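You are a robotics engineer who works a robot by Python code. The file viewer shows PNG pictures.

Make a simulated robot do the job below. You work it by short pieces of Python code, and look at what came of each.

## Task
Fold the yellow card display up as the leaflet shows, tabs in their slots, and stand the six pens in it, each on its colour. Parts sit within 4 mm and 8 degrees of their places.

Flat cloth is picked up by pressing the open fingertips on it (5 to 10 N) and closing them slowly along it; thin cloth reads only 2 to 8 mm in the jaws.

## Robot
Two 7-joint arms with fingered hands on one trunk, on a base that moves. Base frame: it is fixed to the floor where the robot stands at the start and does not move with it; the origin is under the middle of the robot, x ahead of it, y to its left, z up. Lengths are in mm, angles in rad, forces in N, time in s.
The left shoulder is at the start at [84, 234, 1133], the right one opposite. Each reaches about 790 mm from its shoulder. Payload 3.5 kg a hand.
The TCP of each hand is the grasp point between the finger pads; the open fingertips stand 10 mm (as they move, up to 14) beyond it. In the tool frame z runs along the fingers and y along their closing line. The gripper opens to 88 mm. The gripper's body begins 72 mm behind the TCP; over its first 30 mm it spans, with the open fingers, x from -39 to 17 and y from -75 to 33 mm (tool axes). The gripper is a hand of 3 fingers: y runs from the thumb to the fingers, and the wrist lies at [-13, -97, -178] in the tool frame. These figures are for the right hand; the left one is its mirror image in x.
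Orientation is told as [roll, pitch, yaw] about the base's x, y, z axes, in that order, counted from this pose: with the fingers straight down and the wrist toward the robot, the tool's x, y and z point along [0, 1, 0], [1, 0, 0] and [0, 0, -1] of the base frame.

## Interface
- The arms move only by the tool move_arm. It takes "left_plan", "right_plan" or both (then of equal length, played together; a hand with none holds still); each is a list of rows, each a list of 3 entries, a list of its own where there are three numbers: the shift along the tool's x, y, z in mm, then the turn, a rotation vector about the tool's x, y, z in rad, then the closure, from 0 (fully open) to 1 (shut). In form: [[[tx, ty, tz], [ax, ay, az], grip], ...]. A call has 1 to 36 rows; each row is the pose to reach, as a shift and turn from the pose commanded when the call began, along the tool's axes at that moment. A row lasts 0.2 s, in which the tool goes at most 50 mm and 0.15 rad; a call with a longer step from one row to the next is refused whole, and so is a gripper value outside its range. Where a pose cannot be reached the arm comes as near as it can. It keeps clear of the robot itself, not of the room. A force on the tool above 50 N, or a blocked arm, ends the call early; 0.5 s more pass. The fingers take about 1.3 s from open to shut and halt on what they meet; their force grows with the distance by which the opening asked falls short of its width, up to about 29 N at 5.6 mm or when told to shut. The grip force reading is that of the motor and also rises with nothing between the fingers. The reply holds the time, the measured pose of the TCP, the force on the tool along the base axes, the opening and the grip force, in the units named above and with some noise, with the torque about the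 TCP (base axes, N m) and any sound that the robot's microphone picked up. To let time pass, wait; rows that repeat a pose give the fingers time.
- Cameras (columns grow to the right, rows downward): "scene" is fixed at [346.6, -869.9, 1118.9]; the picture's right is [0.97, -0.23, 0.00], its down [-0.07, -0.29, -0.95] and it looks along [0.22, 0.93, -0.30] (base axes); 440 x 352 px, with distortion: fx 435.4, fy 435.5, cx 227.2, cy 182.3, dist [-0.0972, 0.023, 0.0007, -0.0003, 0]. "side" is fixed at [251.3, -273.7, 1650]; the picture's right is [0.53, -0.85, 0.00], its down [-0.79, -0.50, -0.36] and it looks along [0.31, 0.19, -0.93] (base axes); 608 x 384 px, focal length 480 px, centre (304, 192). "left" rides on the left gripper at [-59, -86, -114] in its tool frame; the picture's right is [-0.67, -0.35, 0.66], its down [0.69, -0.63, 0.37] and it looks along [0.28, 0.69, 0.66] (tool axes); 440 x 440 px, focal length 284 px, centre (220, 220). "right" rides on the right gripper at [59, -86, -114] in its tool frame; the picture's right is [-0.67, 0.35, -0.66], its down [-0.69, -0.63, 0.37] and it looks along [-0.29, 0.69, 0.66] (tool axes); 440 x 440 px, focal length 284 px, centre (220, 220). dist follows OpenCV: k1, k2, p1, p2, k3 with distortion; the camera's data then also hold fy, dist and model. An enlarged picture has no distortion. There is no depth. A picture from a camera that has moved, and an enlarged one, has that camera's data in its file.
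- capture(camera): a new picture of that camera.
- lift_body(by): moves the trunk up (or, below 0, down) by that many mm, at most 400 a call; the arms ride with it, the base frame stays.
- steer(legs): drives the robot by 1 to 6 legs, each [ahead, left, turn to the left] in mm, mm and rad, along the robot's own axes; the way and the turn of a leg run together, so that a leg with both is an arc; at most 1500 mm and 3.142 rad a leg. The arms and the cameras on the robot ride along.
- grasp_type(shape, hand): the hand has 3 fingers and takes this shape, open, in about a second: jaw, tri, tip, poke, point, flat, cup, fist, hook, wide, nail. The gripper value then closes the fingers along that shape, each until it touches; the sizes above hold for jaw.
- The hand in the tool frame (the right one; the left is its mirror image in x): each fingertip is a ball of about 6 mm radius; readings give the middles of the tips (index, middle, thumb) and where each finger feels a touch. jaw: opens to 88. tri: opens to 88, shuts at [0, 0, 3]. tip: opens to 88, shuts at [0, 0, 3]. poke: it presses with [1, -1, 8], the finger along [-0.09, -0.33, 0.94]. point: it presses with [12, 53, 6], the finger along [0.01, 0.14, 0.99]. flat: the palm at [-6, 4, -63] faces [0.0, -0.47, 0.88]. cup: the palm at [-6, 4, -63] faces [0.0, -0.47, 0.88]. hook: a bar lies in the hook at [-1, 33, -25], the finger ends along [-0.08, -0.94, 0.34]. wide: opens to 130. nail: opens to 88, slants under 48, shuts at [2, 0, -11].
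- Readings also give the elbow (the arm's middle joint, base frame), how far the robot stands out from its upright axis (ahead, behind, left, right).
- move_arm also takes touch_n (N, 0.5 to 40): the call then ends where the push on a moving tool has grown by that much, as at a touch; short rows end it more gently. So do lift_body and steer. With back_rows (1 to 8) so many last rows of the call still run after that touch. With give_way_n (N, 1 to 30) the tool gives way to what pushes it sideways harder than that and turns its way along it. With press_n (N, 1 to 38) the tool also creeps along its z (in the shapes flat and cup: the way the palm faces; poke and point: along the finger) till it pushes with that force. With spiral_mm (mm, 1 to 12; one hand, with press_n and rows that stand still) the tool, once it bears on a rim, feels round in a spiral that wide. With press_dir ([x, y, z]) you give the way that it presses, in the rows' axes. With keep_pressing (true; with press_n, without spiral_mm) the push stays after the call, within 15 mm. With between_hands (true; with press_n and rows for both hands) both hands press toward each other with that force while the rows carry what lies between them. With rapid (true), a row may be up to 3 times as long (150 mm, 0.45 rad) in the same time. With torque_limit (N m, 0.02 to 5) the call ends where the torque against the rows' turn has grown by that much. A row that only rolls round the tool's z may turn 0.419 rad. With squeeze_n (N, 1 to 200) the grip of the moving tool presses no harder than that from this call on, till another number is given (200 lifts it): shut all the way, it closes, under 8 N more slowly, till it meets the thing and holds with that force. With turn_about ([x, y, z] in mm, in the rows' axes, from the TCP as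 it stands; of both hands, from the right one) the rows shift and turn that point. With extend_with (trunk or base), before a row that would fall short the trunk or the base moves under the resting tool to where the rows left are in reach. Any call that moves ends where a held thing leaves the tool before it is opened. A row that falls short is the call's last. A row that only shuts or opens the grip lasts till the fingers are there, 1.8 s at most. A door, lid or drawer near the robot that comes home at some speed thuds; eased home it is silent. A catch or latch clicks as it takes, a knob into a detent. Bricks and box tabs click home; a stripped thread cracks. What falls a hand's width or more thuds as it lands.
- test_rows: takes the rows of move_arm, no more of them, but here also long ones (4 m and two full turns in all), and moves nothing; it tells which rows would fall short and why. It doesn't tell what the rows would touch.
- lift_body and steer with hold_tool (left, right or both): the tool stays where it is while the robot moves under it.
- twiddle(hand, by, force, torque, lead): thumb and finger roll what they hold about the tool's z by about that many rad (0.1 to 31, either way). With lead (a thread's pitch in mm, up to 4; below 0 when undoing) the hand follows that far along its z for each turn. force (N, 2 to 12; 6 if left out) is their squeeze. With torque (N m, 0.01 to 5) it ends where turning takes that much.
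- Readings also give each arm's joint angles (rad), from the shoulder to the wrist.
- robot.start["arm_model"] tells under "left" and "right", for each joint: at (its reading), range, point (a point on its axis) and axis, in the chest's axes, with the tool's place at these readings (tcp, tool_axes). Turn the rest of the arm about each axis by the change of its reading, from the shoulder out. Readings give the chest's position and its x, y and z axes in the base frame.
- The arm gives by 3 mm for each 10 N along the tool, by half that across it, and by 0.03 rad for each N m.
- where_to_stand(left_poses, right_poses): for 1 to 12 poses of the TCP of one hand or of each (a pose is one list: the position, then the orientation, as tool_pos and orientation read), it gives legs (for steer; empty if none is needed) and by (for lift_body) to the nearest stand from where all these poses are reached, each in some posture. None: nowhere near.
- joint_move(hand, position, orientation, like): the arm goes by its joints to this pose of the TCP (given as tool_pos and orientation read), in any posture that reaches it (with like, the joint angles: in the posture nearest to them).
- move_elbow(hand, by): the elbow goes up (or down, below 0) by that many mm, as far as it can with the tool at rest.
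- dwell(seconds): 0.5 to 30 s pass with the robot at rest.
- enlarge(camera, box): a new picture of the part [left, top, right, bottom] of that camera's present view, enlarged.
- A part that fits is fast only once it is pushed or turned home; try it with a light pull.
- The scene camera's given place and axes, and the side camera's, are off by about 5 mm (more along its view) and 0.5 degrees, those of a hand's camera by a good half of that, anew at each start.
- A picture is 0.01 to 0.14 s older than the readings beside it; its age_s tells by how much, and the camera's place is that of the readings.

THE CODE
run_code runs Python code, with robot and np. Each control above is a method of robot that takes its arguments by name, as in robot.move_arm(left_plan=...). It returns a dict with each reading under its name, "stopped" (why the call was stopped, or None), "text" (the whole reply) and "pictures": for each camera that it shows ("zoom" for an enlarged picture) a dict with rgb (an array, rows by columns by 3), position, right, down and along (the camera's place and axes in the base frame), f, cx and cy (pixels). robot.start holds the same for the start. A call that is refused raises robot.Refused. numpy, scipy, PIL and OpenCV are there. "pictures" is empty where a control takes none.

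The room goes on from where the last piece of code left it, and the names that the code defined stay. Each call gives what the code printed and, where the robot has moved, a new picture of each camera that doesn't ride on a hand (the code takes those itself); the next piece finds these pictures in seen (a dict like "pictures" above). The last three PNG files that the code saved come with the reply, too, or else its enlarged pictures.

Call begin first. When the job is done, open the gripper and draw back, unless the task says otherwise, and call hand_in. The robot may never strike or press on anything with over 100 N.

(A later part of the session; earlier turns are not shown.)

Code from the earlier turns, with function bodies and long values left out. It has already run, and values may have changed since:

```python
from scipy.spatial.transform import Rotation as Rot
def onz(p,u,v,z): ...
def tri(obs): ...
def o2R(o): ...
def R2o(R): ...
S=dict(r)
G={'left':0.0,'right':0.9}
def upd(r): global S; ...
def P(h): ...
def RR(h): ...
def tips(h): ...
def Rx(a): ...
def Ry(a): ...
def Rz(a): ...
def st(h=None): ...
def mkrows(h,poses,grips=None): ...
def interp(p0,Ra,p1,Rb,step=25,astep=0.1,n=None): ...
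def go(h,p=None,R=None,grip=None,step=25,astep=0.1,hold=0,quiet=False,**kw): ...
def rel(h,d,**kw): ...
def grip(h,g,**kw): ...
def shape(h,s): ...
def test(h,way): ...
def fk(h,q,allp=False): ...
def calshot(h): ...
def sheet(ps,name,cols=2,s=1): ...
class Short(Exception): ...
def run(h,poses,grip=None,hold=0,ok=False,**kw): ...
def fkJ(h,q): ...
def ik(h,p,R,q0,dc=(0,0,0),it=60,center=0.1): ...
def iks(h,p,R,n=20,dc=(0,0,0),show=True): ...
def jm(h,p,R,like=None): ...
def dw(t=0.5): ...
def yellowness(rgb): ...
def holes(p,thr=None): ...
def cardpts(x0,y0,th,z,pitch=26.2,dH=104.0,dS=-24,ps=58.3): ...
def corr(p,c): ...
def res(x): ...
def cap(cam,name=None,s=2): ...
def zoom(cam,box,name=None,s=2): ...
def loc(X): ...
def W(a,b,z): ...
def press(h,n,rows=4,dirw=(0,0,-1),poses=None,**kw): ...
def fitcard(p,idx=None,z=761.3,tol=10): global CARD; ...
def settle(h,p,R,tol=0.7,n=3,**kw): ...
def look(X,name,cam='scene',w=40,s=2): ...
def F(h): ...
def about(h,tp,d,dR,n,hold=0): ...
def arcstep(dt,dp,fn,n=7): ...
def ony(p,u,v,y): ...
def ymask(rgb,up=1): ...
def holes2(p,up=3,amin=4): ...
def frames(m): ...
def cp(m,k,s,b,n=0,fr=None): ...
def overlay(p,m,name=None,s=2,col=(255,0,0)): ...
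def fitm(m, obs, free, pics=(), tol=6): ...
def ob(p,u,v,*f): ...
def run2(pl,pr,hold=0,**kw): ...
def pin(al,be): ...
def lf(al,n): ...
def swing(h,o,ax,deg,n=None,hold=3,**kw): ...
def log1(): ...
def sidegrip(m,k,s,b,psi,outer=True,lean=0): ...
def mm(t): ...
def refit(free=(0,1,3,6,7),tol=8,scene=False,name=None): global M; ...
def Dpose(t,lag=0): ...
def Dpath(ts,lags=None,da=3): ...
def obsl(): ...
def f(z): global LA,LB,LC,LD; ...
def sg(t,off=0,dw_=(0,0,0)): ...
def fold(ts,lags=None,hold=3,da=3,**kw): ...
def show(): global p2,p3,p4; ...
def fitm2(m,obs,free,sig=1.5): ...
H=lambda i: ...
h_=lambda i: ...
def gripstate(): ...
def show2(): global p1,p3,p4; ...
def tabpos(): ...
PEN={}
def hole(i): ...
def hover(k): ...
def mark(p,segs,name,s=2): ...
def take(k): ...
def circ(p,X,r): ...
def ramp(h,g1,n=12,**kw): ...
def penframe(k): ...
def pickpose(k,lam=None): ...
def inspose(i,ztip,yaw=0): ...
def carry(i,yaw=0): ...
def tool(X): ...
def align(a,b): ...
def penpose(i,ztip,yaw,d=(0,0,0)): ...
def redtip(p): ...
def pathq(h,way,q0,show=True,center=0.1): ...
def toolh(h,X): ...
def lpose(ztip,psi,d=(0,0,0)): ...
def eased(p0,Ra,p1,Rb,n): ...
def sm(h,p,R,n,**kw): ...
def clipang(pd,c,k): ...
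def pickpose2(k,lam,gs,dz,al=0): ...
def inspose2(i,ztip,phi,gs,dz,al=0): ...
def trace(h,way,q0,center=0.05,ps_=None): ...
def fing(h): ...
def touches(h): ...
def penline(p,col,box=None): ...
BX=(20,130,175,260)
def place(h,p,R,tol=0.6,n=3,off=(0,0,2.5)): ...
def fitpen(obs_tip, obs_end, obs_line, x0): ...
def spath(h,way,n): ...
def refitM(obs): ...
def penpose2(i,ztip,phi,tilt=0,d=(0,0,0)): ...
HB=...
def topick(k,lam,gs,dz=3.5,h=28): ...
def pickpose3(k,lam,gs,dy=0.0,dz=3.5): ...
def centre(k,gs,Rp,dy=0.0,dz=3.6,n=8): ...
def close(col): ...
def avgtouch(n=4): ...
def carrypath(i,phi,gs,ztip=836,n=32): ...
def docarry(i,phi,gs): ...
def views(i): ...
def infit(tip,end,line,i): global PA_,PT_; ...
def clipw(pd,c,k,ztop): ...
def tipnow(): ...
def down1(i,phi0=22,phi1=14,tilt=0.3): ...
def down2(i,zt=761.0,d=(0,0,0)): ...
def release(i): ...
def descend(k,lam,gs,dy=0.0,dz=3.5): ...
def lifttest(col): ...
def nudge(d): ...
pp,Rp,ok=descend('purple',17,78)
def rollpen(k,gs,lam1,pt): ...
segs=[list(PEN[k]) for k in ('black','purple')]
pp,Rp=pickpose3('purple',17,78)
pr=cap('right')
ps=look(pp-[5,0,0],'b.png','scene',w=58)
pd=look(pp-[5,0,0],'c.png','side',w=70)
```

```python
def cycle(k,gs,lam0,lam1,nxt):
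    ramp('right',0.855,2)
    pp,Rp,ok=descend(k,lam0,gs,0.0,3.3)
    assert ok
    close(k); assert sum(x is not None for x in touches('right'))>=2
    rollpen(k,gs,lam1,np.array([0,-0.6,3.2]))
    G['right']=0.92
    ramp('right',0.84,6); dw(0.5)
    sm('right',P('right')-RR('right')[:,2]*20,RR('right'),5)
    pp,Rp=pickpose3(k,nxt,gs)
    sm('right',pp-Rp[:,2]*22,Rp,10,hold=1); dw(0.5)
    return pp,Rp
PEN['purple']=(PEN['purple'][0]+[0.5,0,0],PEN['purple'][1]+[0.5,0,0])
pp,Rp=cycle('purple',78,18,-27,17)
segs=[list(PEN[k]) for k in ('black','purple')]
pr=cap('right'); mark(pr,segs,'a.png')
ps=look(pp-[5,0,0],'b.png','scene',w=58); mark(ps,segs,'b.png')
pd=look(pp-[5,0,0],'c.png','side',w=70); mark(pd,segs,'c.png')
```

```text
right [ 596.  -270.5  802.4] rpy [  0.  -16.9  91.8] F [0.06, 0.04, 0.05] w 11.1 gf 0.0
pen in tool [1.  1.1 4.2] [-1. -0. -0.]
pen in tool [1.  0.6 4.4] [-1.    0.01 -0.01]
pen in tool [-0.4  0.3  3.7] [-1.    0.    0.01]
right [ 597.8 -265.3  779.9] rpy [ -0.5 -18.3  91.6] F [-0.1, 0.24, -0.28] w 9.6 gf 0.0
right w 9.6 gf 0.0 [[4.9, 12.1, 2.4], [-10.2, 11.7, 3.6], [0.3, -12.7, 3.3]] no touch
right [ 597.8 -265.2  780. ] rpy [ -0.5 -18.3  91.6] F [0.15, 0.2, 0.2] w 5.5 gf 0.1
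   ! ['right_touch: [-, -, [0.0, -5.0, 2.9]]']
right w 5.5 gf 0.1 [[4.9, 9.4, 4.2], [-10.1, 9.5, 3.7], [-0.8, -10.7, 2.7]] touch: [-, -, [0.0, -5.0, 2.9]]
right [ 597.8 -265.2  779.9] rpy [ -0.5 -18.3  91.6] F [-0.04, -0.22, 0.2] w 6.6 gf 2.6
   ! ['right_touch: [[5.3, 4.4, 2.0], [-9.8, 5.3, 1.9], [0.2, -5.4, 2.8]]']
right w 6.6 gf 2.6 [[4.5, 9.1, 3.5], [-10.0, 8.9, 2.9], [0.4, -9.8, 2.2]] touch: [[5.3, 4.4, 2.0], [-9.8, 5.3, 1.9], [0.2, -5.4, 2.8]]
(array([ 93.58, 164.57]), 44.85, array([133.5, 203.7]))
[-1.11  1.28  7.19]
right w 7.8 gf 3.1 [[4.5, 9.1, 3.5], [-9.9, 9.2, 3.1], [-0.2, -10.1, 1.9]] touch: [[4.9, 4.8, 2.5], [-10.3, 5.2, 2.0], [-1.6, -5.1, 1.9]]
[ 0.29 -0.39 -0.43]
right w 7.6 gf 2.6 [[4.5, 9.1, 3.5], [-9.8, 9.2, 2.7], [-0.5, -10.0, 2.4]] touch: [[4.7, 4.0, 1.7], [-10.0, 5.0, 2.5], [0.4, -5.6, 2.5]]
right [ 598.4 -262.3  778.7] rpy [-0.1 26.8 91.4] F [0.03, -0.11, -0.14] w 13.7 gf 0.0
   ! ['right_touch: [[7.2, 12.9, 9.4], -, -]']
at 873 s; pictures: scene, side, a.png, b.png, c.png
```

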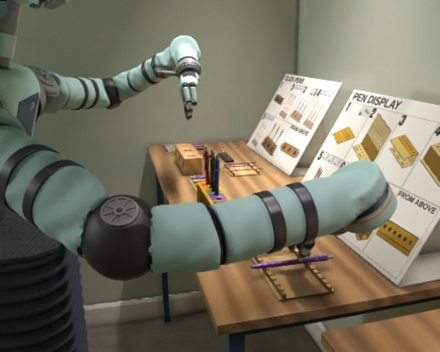

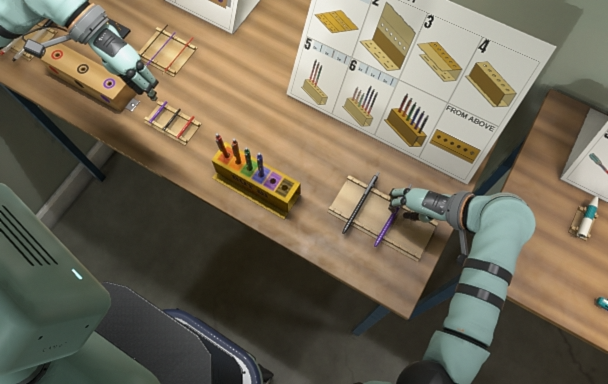

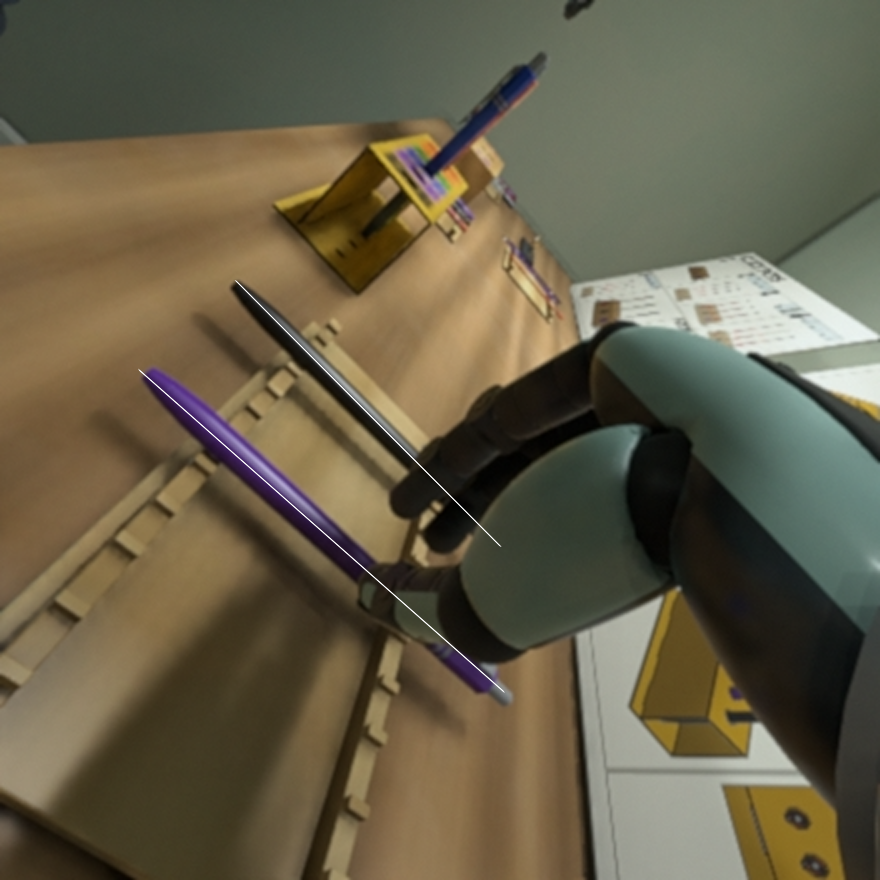

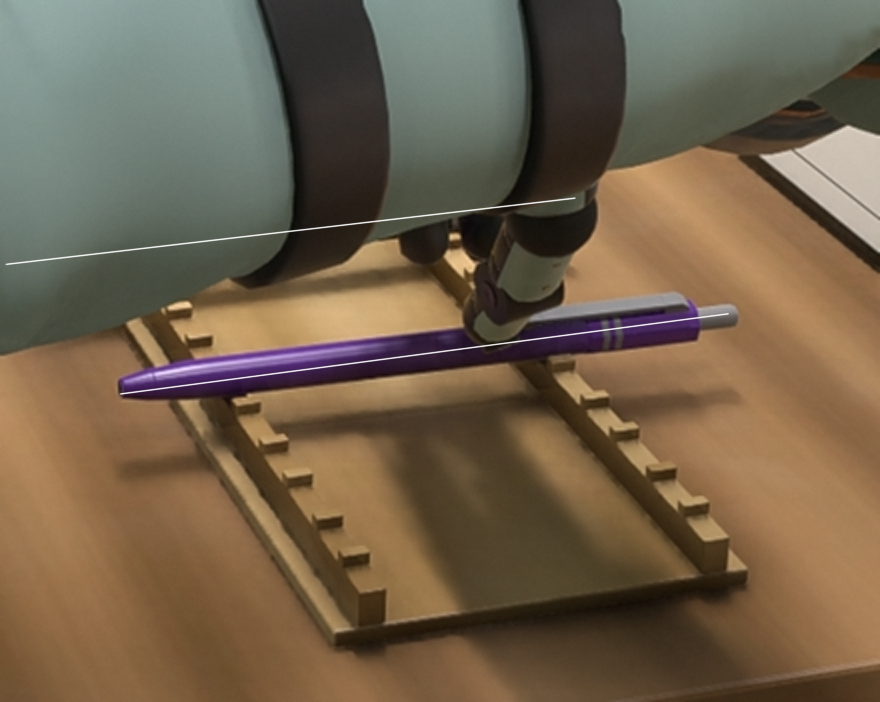

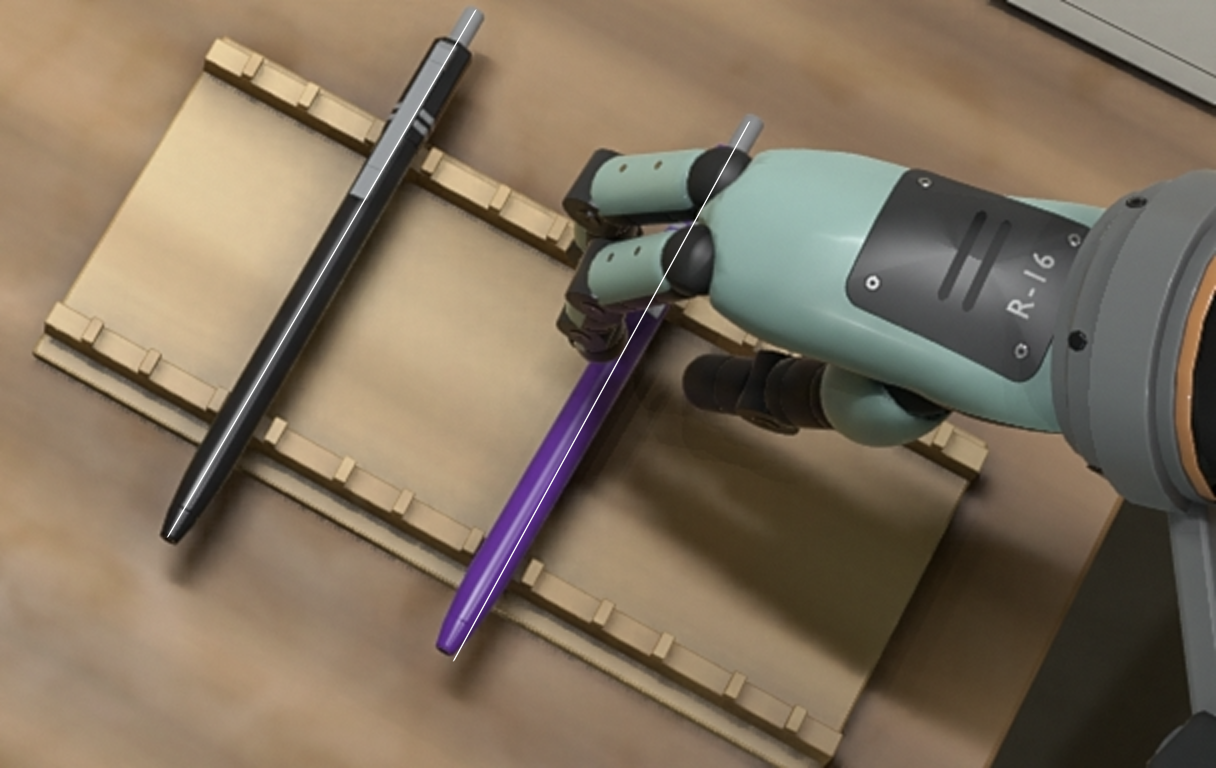

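```python
PEN['purple']=fitpen([(pr,148,375),(ps,121,387),(pd,445,650)],[(pr,508,698),(ps,734,315),(pd,753,121)],[(pd,592,395),(pr,330,543),(ps,400,351)],np.r_[519.5,-266,776.5,0.03,0])
ramp('right',0.855,2)
pp,Rp,ok=descend('purple',18,81,0.0,3.6)
print(penline(cap('right'),'purple',BX))
if ok:
    close('purple'); print(lifttest('purple'))
segs=[list(PEN[k]) for k in ('black','purple')]
pr=cap('right'); mark(pr,segs,'a.png')
ps=look(pp-[5,0,0],'b.png','scene',w=58); mark(ps,segs,'b.png')
```

```text
T [ 521.5 -263.5  775.9] yaw 0.4 pitch 0.1 maxres 1.39
right [ 598.9 -271.3  802.7] rpy [  0.2 -17.1  91.6] F [0.31, 0.06, -0.27] w 14.3 gf 0.1
pen in tool [1.3 2.2 3.1] [-1. -0. -0.]
pen in tool [-1.5  0.1  3.5] [-1.    0.    0.01]
(array([ 82.84, 163.25]), 43.33, array([127.8, 205.3]))
right [ 601.  -264.3  779.3] rpy [ -0.5 -17.9  90.3] F [0.0, 0.05, 0.01] w 7.3 gf 0.0
right w 7.2 gf 0.0 [[5.4, 11.4, 4.1], [-9.3, 11.0, 3.8], [0.4, -11.3, 2.9]] no touch
right [ 601.  -264.2  779.3] rpy [ -0.5 -17.9  90.3] F [-0.19, 0.04, -0.14] w 7.5 gf 0.1
   ! ['right_touch: [[4.9, 5.0, 2.0], [-9.6, 4.2, 3.1], [0.1, -5.1, 3.1]]']
right w 7.5 gf 0.1 [[5.0, 10.2, 2.8], [-10.4, 10.4, 4.0], [0.5, -10.9, 1.7]] touch: [[4.9, 5.0, 2.0], [-9.6, 4.2, 3.1], [0.1, -5.1, 3.1]]
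right [ 601.  -264.3  779.3] rpy [ -0.5 -17.9  90.3] F [-0.04, 0.13, -0.13] w 6.5 gf 2.7
   ! ['right_touch: [[5.3, 4.8, 3.4], [-8.6, 3.6, 3.2], [0.0, -4.6, 3.2]]']
right w 6.5 gf 2.7 [[4.8, 8.1, 2.7], [-8.8, 9.0, 3.2], [-0.2, -10.2, 3.4]] touch: [[5.3, 4.8, 3.4], [-8.6, 3.6, 3.2], [0.0, -4.6, 3.2]]
(array([ 86.96, 159.96]), 44.79, array([130.1, 202.3]))
(array([ 86.47, 160.55]), 44.72, array([129.4, 202.4]))
(array([ 88.43, 158.64]), 45.67, array([130.7, 201.2]))
touch [[4.8, 5.2, 3.0], [-9.2, 3.9, 3.2], [-0.2, -5.1, 2.7]] tips [[5.2, 9.0, 3.7], [-8.8, 9.0, 3.2], [1.0, -10.1, 2.7]] w 6.4
False
at 888 s; pictures: scene, side, a.png, b.png
```

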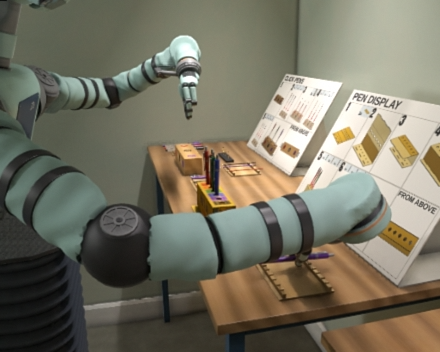

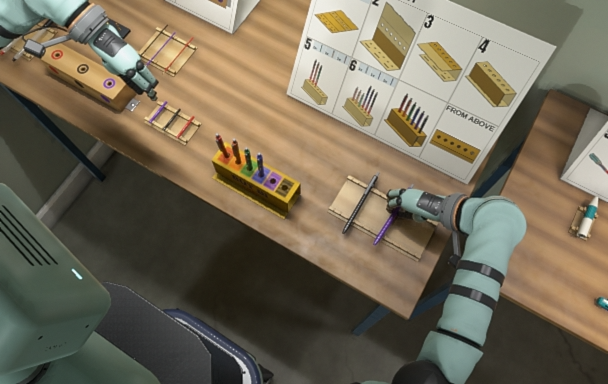

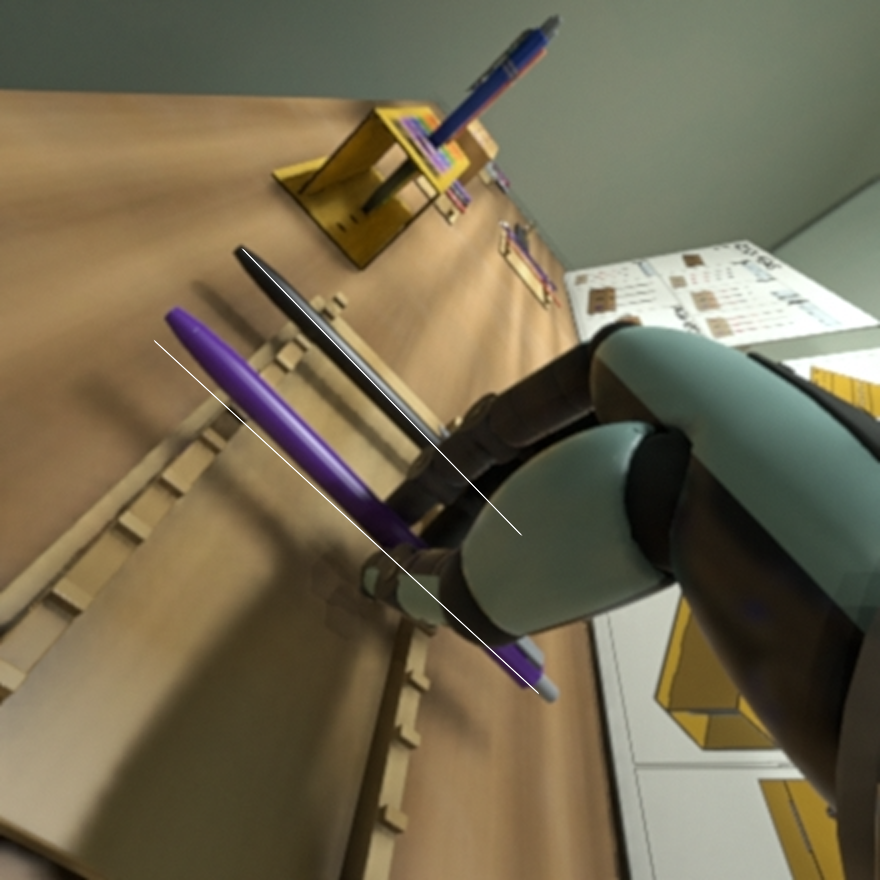

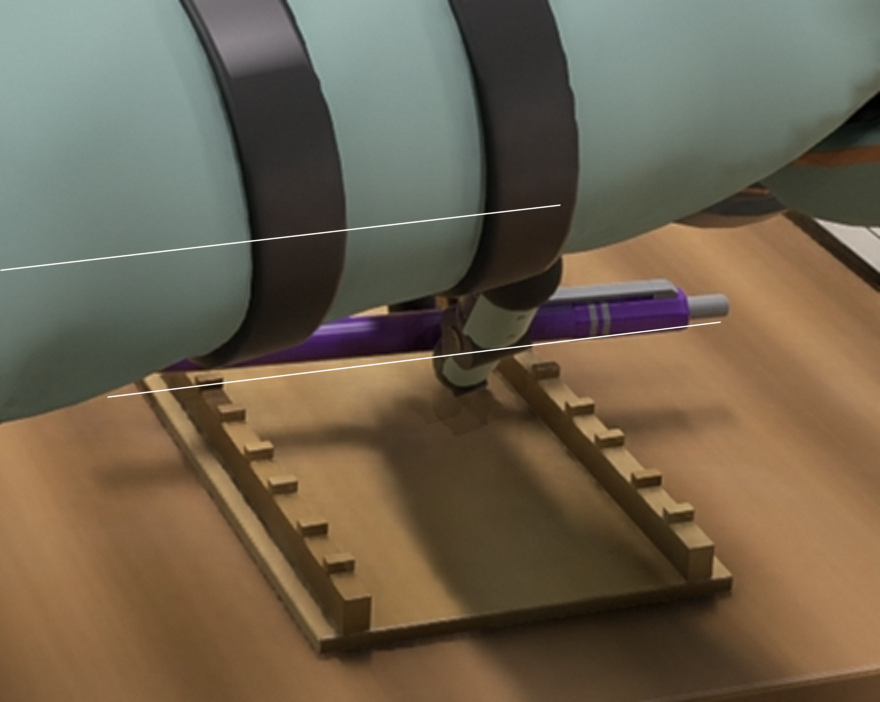

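```python
p0=P('right'); R_=RR('right'); A=penline(cap('right'),'purple',BX); print(A)
for k in range(2):
    poses=[]
    for i in range(2):
        poses+=[(p0+[3,0,3],Rz(1.5)@R_),(p0+[0,0,4],R_),(p0+[-3,0,2],Rz(-1.5)@R_),(p0+[0,0,0],R_)]
    run('right',poses,hold=1); B=penline(cap('right'),'purple',BX); print(B); avgtouch(3)
pr=cap('right','a.png')
```

```text
(array([ 88.43, 158.64]), 45.67, array([130.7, 201.3]))
(array([ 88.66, 158.49]), 45.6, array([130.7, 200.9]))
touch [[4.6, 5.2, 3.3], [-8.8, 4.2, 2.6], [0.1, -5.2, 3.3]] tips [[5.2, 9.0, 3.7], [-8.8, 9.0, 3.2], [1.0, -10.1, 2.7]] w 6.4
(array([ 88.76, 158.27]), 45.84, array([130.7, 200.8]))
touch [[5.1, 4.9, 3.2], [-9.3, 3.8, 2.8], [0.0, -5.0, 3.0]] tips [[5.2, 9.0, 3.7], [-8.8, 9.0, 3.2], [1.0, -10.1, 2.7]] w 6.4
at 894 s; pictures: scene, side, a.png
```

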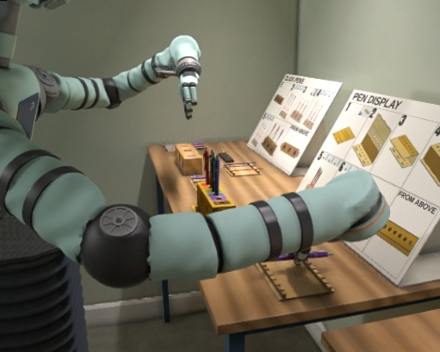

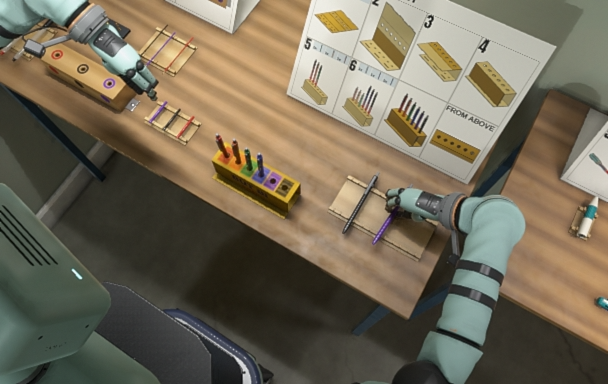

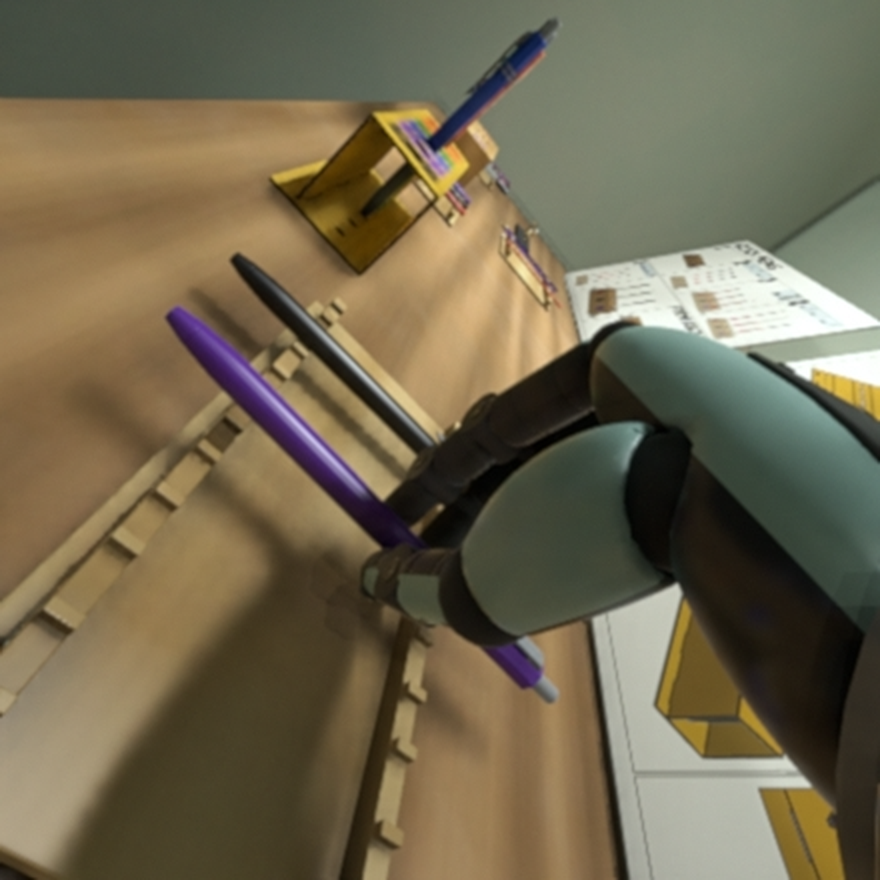

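```python
docarry(5,22,80)
pr,ps,pd=views(5)
```

```text
min tip z over display 836.0
right [511.9 -41.9 915. ] rpy [-89.8  -0.1 113.5] F [0.3, -0.5, -0.4] w 5.8 gf 2.3
   ! ['right_touch: [[5.7, 4.7, 3.7], [-8.7, 4.6, 4.1], [-0.7, -4.7, 2.6]]']
[0.492, 0.326, -0.152, 2.288, 1.365, -1.033, -1.7] [195.0, -315.9, 745.1]
at 901 s; pictures: scene, side, a.png, b.png, c.png
```

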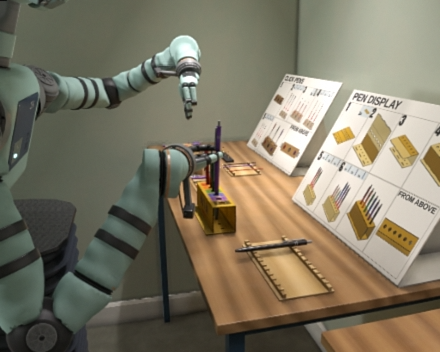

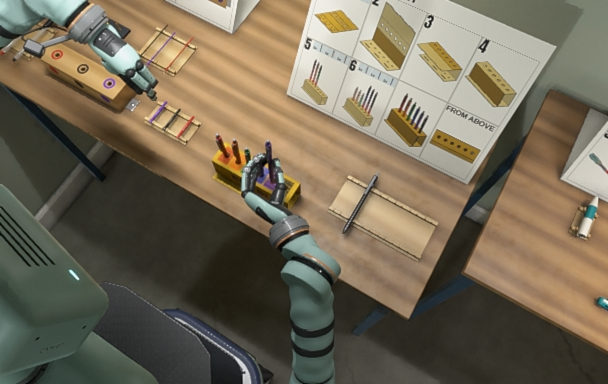

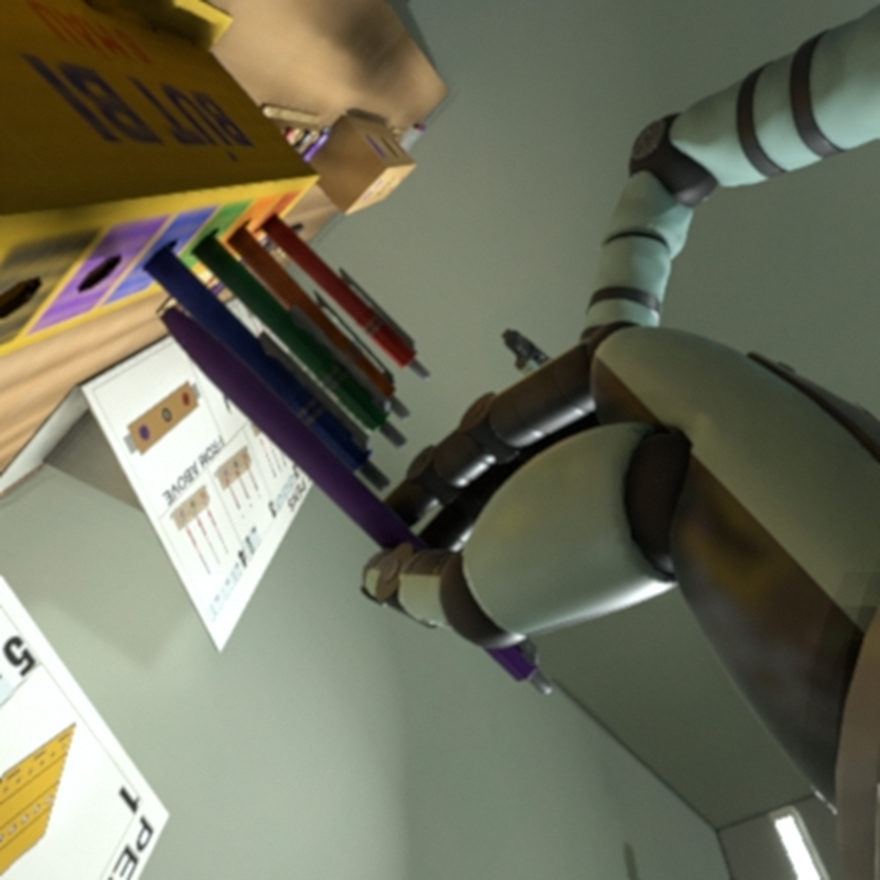

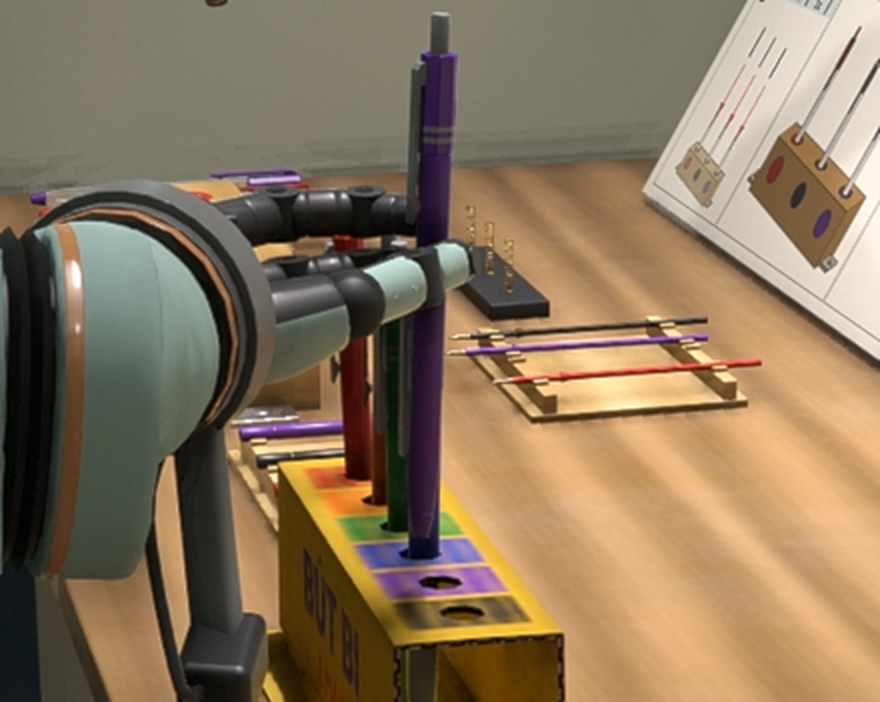

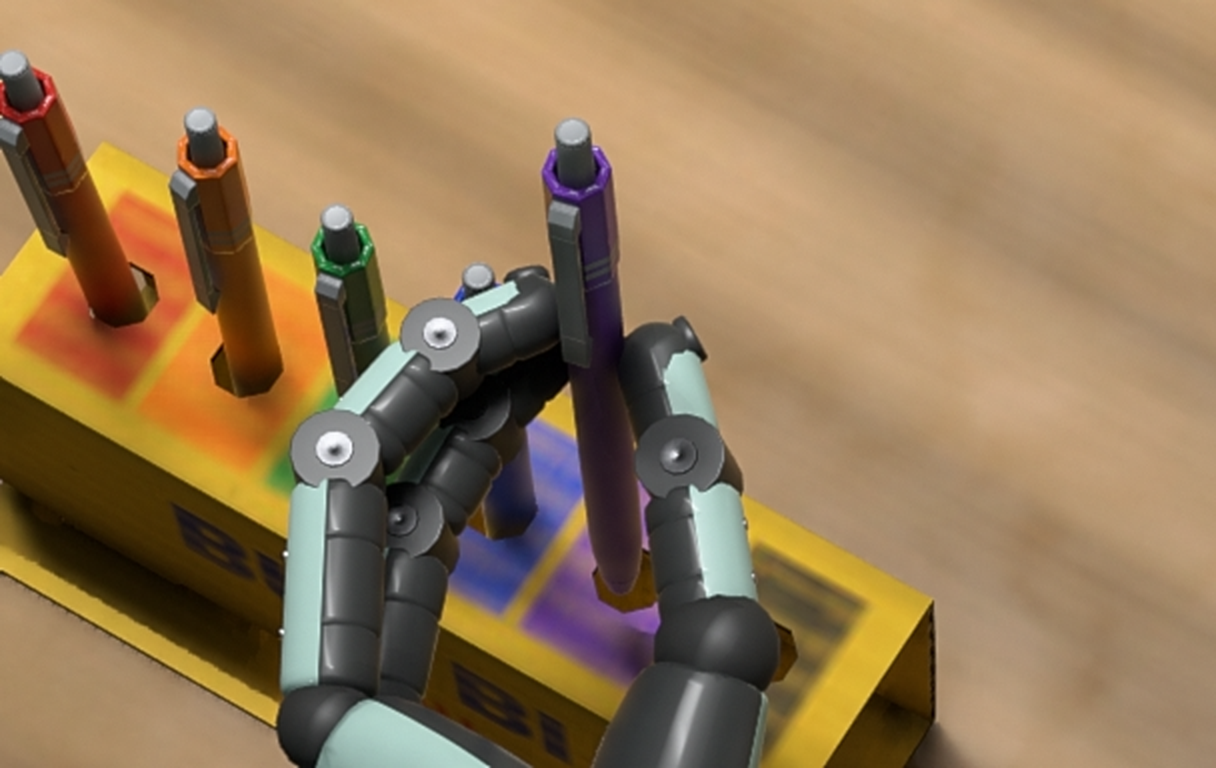

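```python
T,E=infit([(pr,168,313),(ps,421,539),(pd,621,584)],[(pr,546,689),(ps,441,14),(pd,573,133)],[(pd,601,400),(pr,340,490)],5)
print('clip',clipw(pd,(578,172),(563,215),E[2]))
print(onz(ps,441/2,582/2,818.3),hole(5)[0])
a,b=hole(5)
for zt,ph in ((778,20),(761,13)):
    p,R=penpose2(5,zt,ph,0.6); print([(p+R@x).round(1) for x in HB])
p,R=penpose2(5,824,22,0.6)
sm('right',p,R,6,hold=2); st('right'); print(tipnow())
assert np.linalg.norm(tipnow()[:2]-a[:2])<2.5
ps2=look(a+[0,0,8],'b.png','scene',w=22)
pd=look(a+[0,0,50],'c.png','side',w=45)
```

```text
T [509.7 -44.5 833.9] yaw 22.3 pitch 86.7 maxres 0.66
tip tool [81.15 -1.67 -2.86] axis [-1.    0.    0.06] hole [516.11 -41.6  817.15]
clip 190.7
[516.32 -40.15 818.3 ] [516.11 -41.6  817.15]
[array([ 425.4, -174.8,  778.5]), array([ 440.7, -175.6,  776.4]), array([ 447.3, -164.1,  785.2])]
[array([ 409.7, -162.7,  761.6]), array([ 424.7, -165.4,  759.6]), array([ 432.7, -154.8,  768.3])]
right [514.5 -43.  905.3] rpy [-92.7  -0.3 113. ] F [-0.4, -0.22, 0.07] w 5.8 gf 2.3
   ! ['right_touch: [[5.3, 5.4, 3.1], [-9.5, 4.4, 3.9], [-0.3, -5.3, 2.7]]']
[515.9 -43.8 824.1]
at 903 s; pictures: scene, side, b.png, c.png
```

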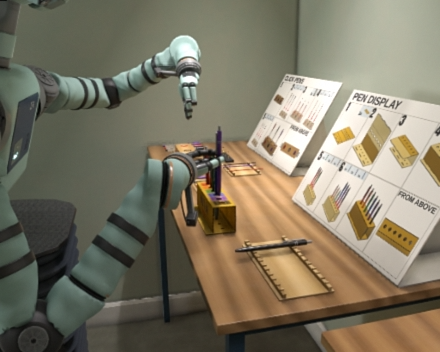

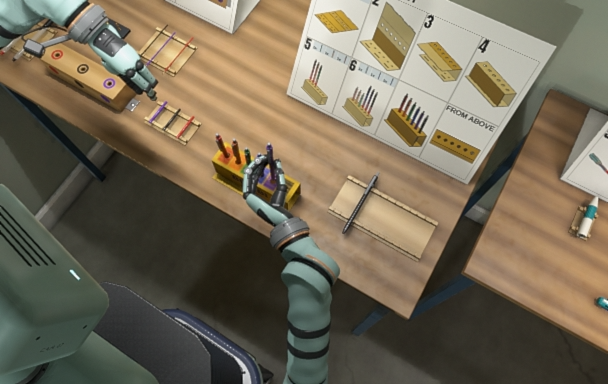

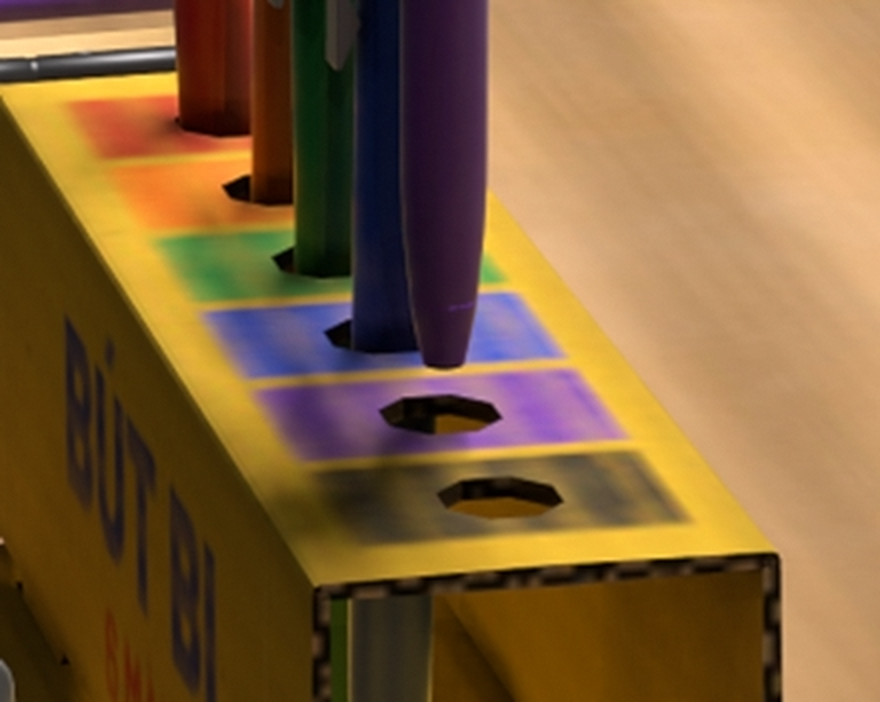

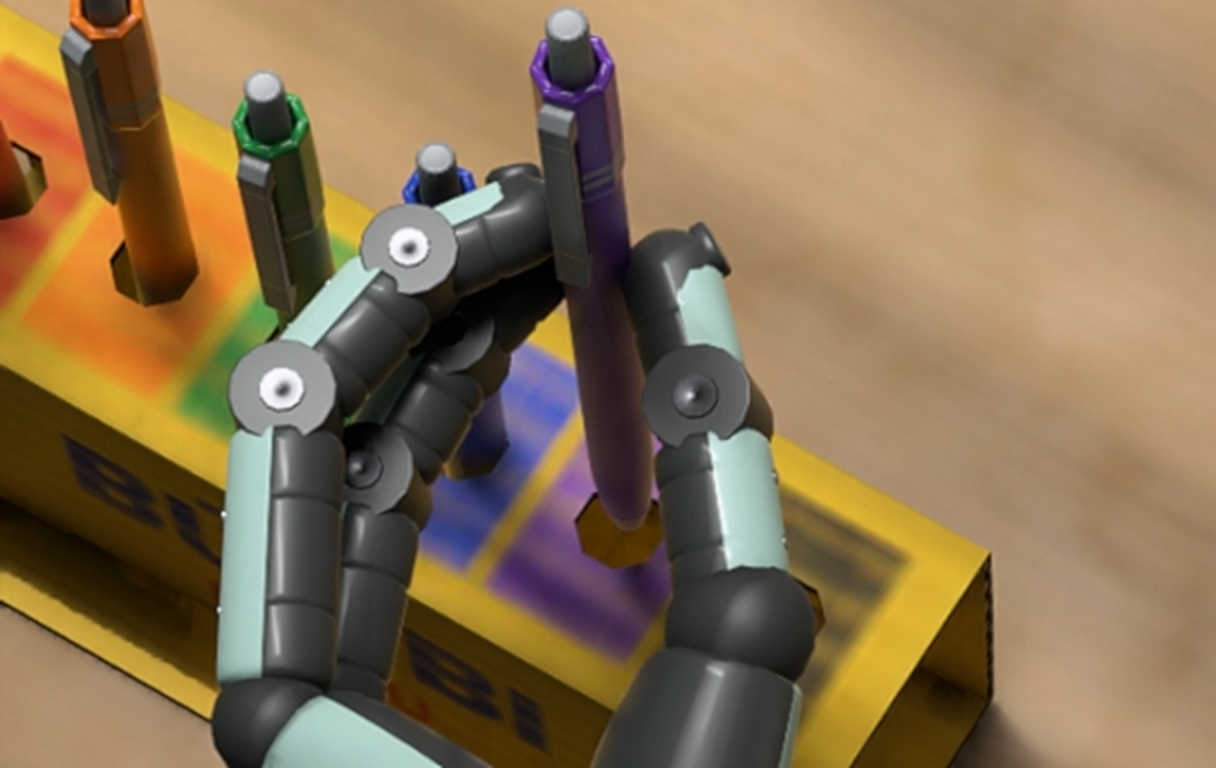

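```python
down1(5,22,13,0.6)
ps2=look(b+[0,0,5],'b.png','scene',w=15)
pd=look(a+[0,0,50],'c.png','side',w=45)
ps=look(a+[-35,-40,0],'a.png','scene',w=55)
```

```text
808 [518.3 -41.4 807.7] [ 0.2  0.3 -0.6]
778 [516.  -42.4 776.3] [ 0.5 -0.7 -1. ]
766.5 [516.1 -41.8 768. ] [ 0.  -0.3  0.5]
right [514.9 -41.  849. ] rpy [-92.7  -0.3 104.5] F [-0.01, 0.38, 0.07] w 5.8 gf 2.6
   ! ['right_touch: [[5.3, 4.8, 3.1], [-8.7, 5.3, 4.0], [-0.1, -4.3, 2.6]]']
[516.1 -41.9 767.8] [516.49 -41.59 761.  ]
at 909 s; pictures: scene, side, b.png, c.png, a.png
```

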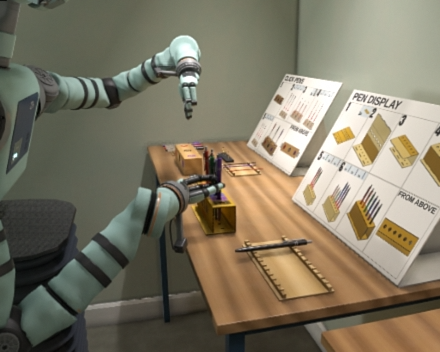

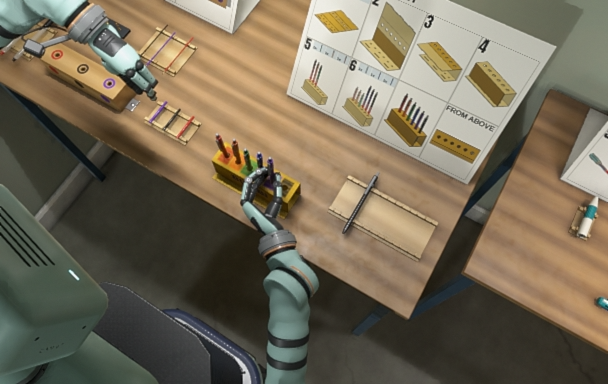

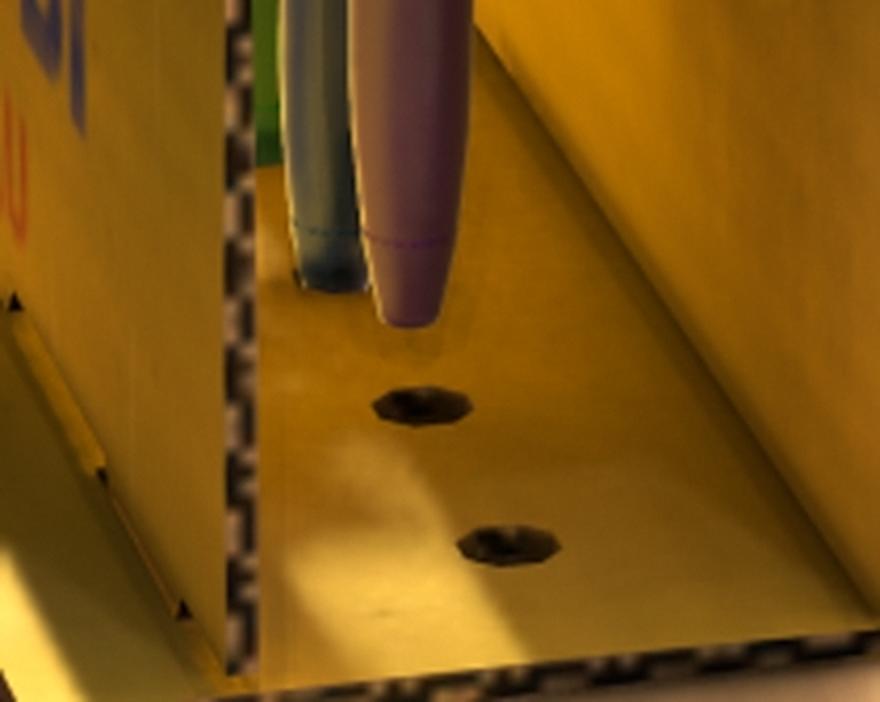

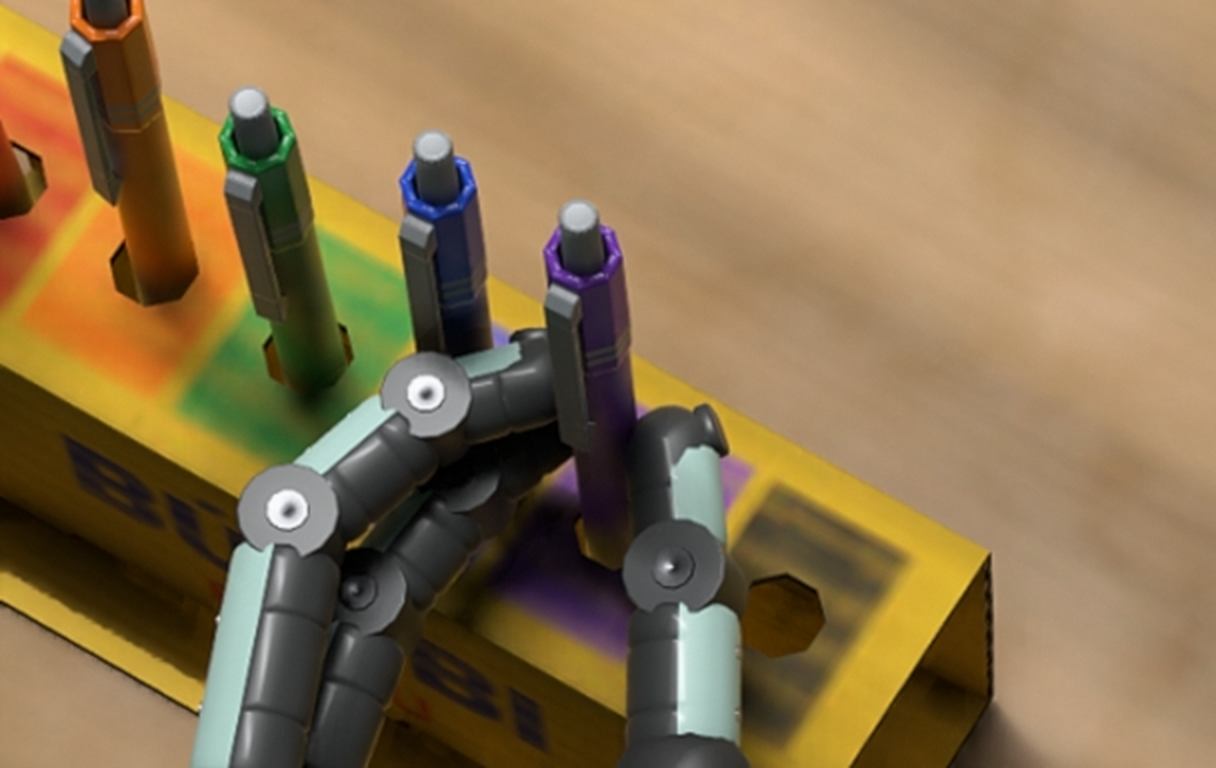

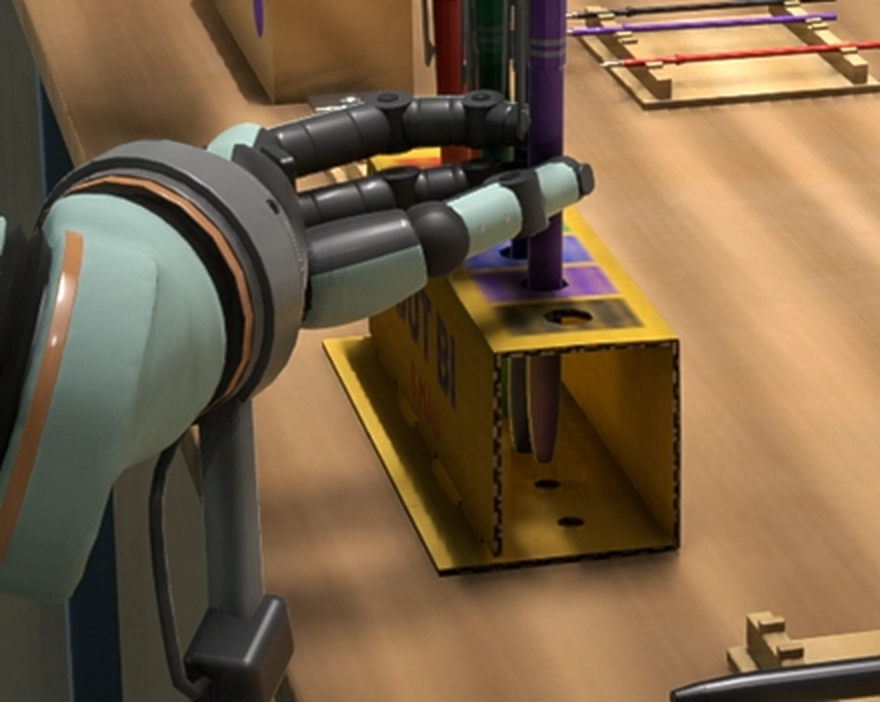

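```python
down2(5,761.0,np.array([0.6,0.1,0]))
ps2=look(b+[0,0,5],'b.png','scene',w=15)
```

```text
right [515.9 -39.9 842.3] rpy [-92.7  -0.3 104.5] F [-0.09, 0.14, -0.06] w 6.9 gf 2.6
   ! ['right_touch: [[4.9, 5.2, 2.8], [-8.7, 4.3, 2.8], [0.5, -4.5, 2.7]]']
[517.1 -40.8 761.1] [516.49 -41.59 761.  ]
at 911 s; pictures: scene, side, b.png
```

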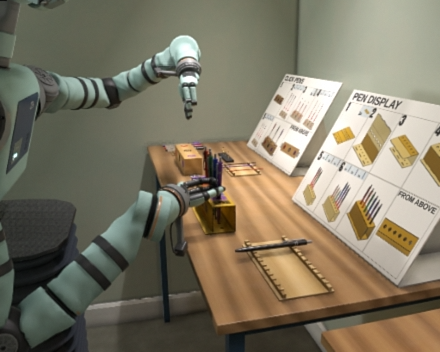

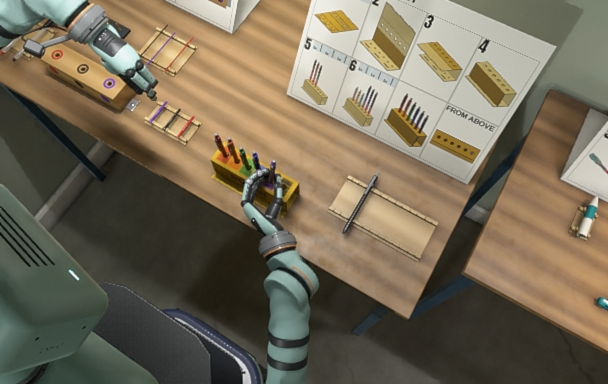

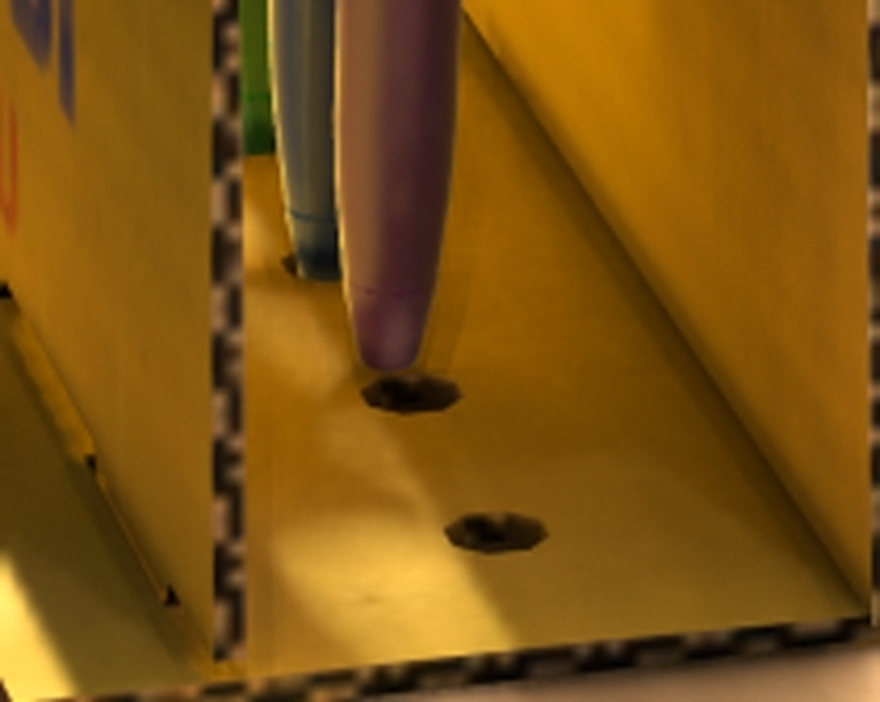

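```python
print(S['last']['text'])
pr=cap('right','a.png')
pd=look(a+[0,20,50],'c.png','side',w=60)
ps=look(a+[-10,0,25],'b.png','scene',w=60)
```

```text
time: 910.6
left_tool_pos: [491.0, 190.4, 960.8]
left_orientation: [-0.004, -0.264, -1.574]
left_contact_force: [-0.9, 0.0, -0.1]
left_mean force: [-0.12, 0.06, -0.27]
left_wrist_torque: [0.0, 0.01, 0.01]
left_grip_width: 16.6
left_grasp_force: 0.1
left_shape: tip
left_fingertips: [[0.2, 15.8, 4.0], [6.9, -2.9, -40.1], [0.1, -16.7, 2.5]]
left_joint angles: [1.114, 1.257, -0.374, 1.827, -1.454, 1.6, 1.899]
left_elbow: [288.8, 481.5, 994.1]
right_tool_pos: [515.9, -39.9, 842.3]
right_orientation: [-1.618, -0.006, 1.824]
right_contact_force: [-0.6, 1.3, -1.4]
right_mean force: [-0.09, 0.14, -0.06]
right_wrist_torque: [-0.01, 0.01, 0.02]
right_grip_width: 6.9
right_grasp_force: 2.6
right_shape: jaw
right_fingertips: [[5.3, 8.4, 2.3], [-8.7, 9.2, 2.8], [0.6, -9.9, 3.5]]
right_touch: [[4.9, 5.2, 2.8], [-8.7, 4.3, 2.8], [0.5, -4.5, 2.7]]
right_joint angles: [0.3, 0.239, -0.274, 2.19, 1.169, -0.723, -2.019]
right_elbow: [132.6, -299.0, 724.2]
trunk travel left (down, up): [-120.0, 334.0]
robot x, y, heading: [-1.2, -1.7, 0.002]
stands out: [556.0, 238.0, 559.0, 360.0]
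chest position: [61.4, 0.7, 1033.2]
chest axes: [[0.9563, -0.0002, -0.2923], [0.0, 1.0, -0.0008], [0.2923, 0.0007, 0.9563]]
at 911 s; pictures: a.png, c.png, b.png
```

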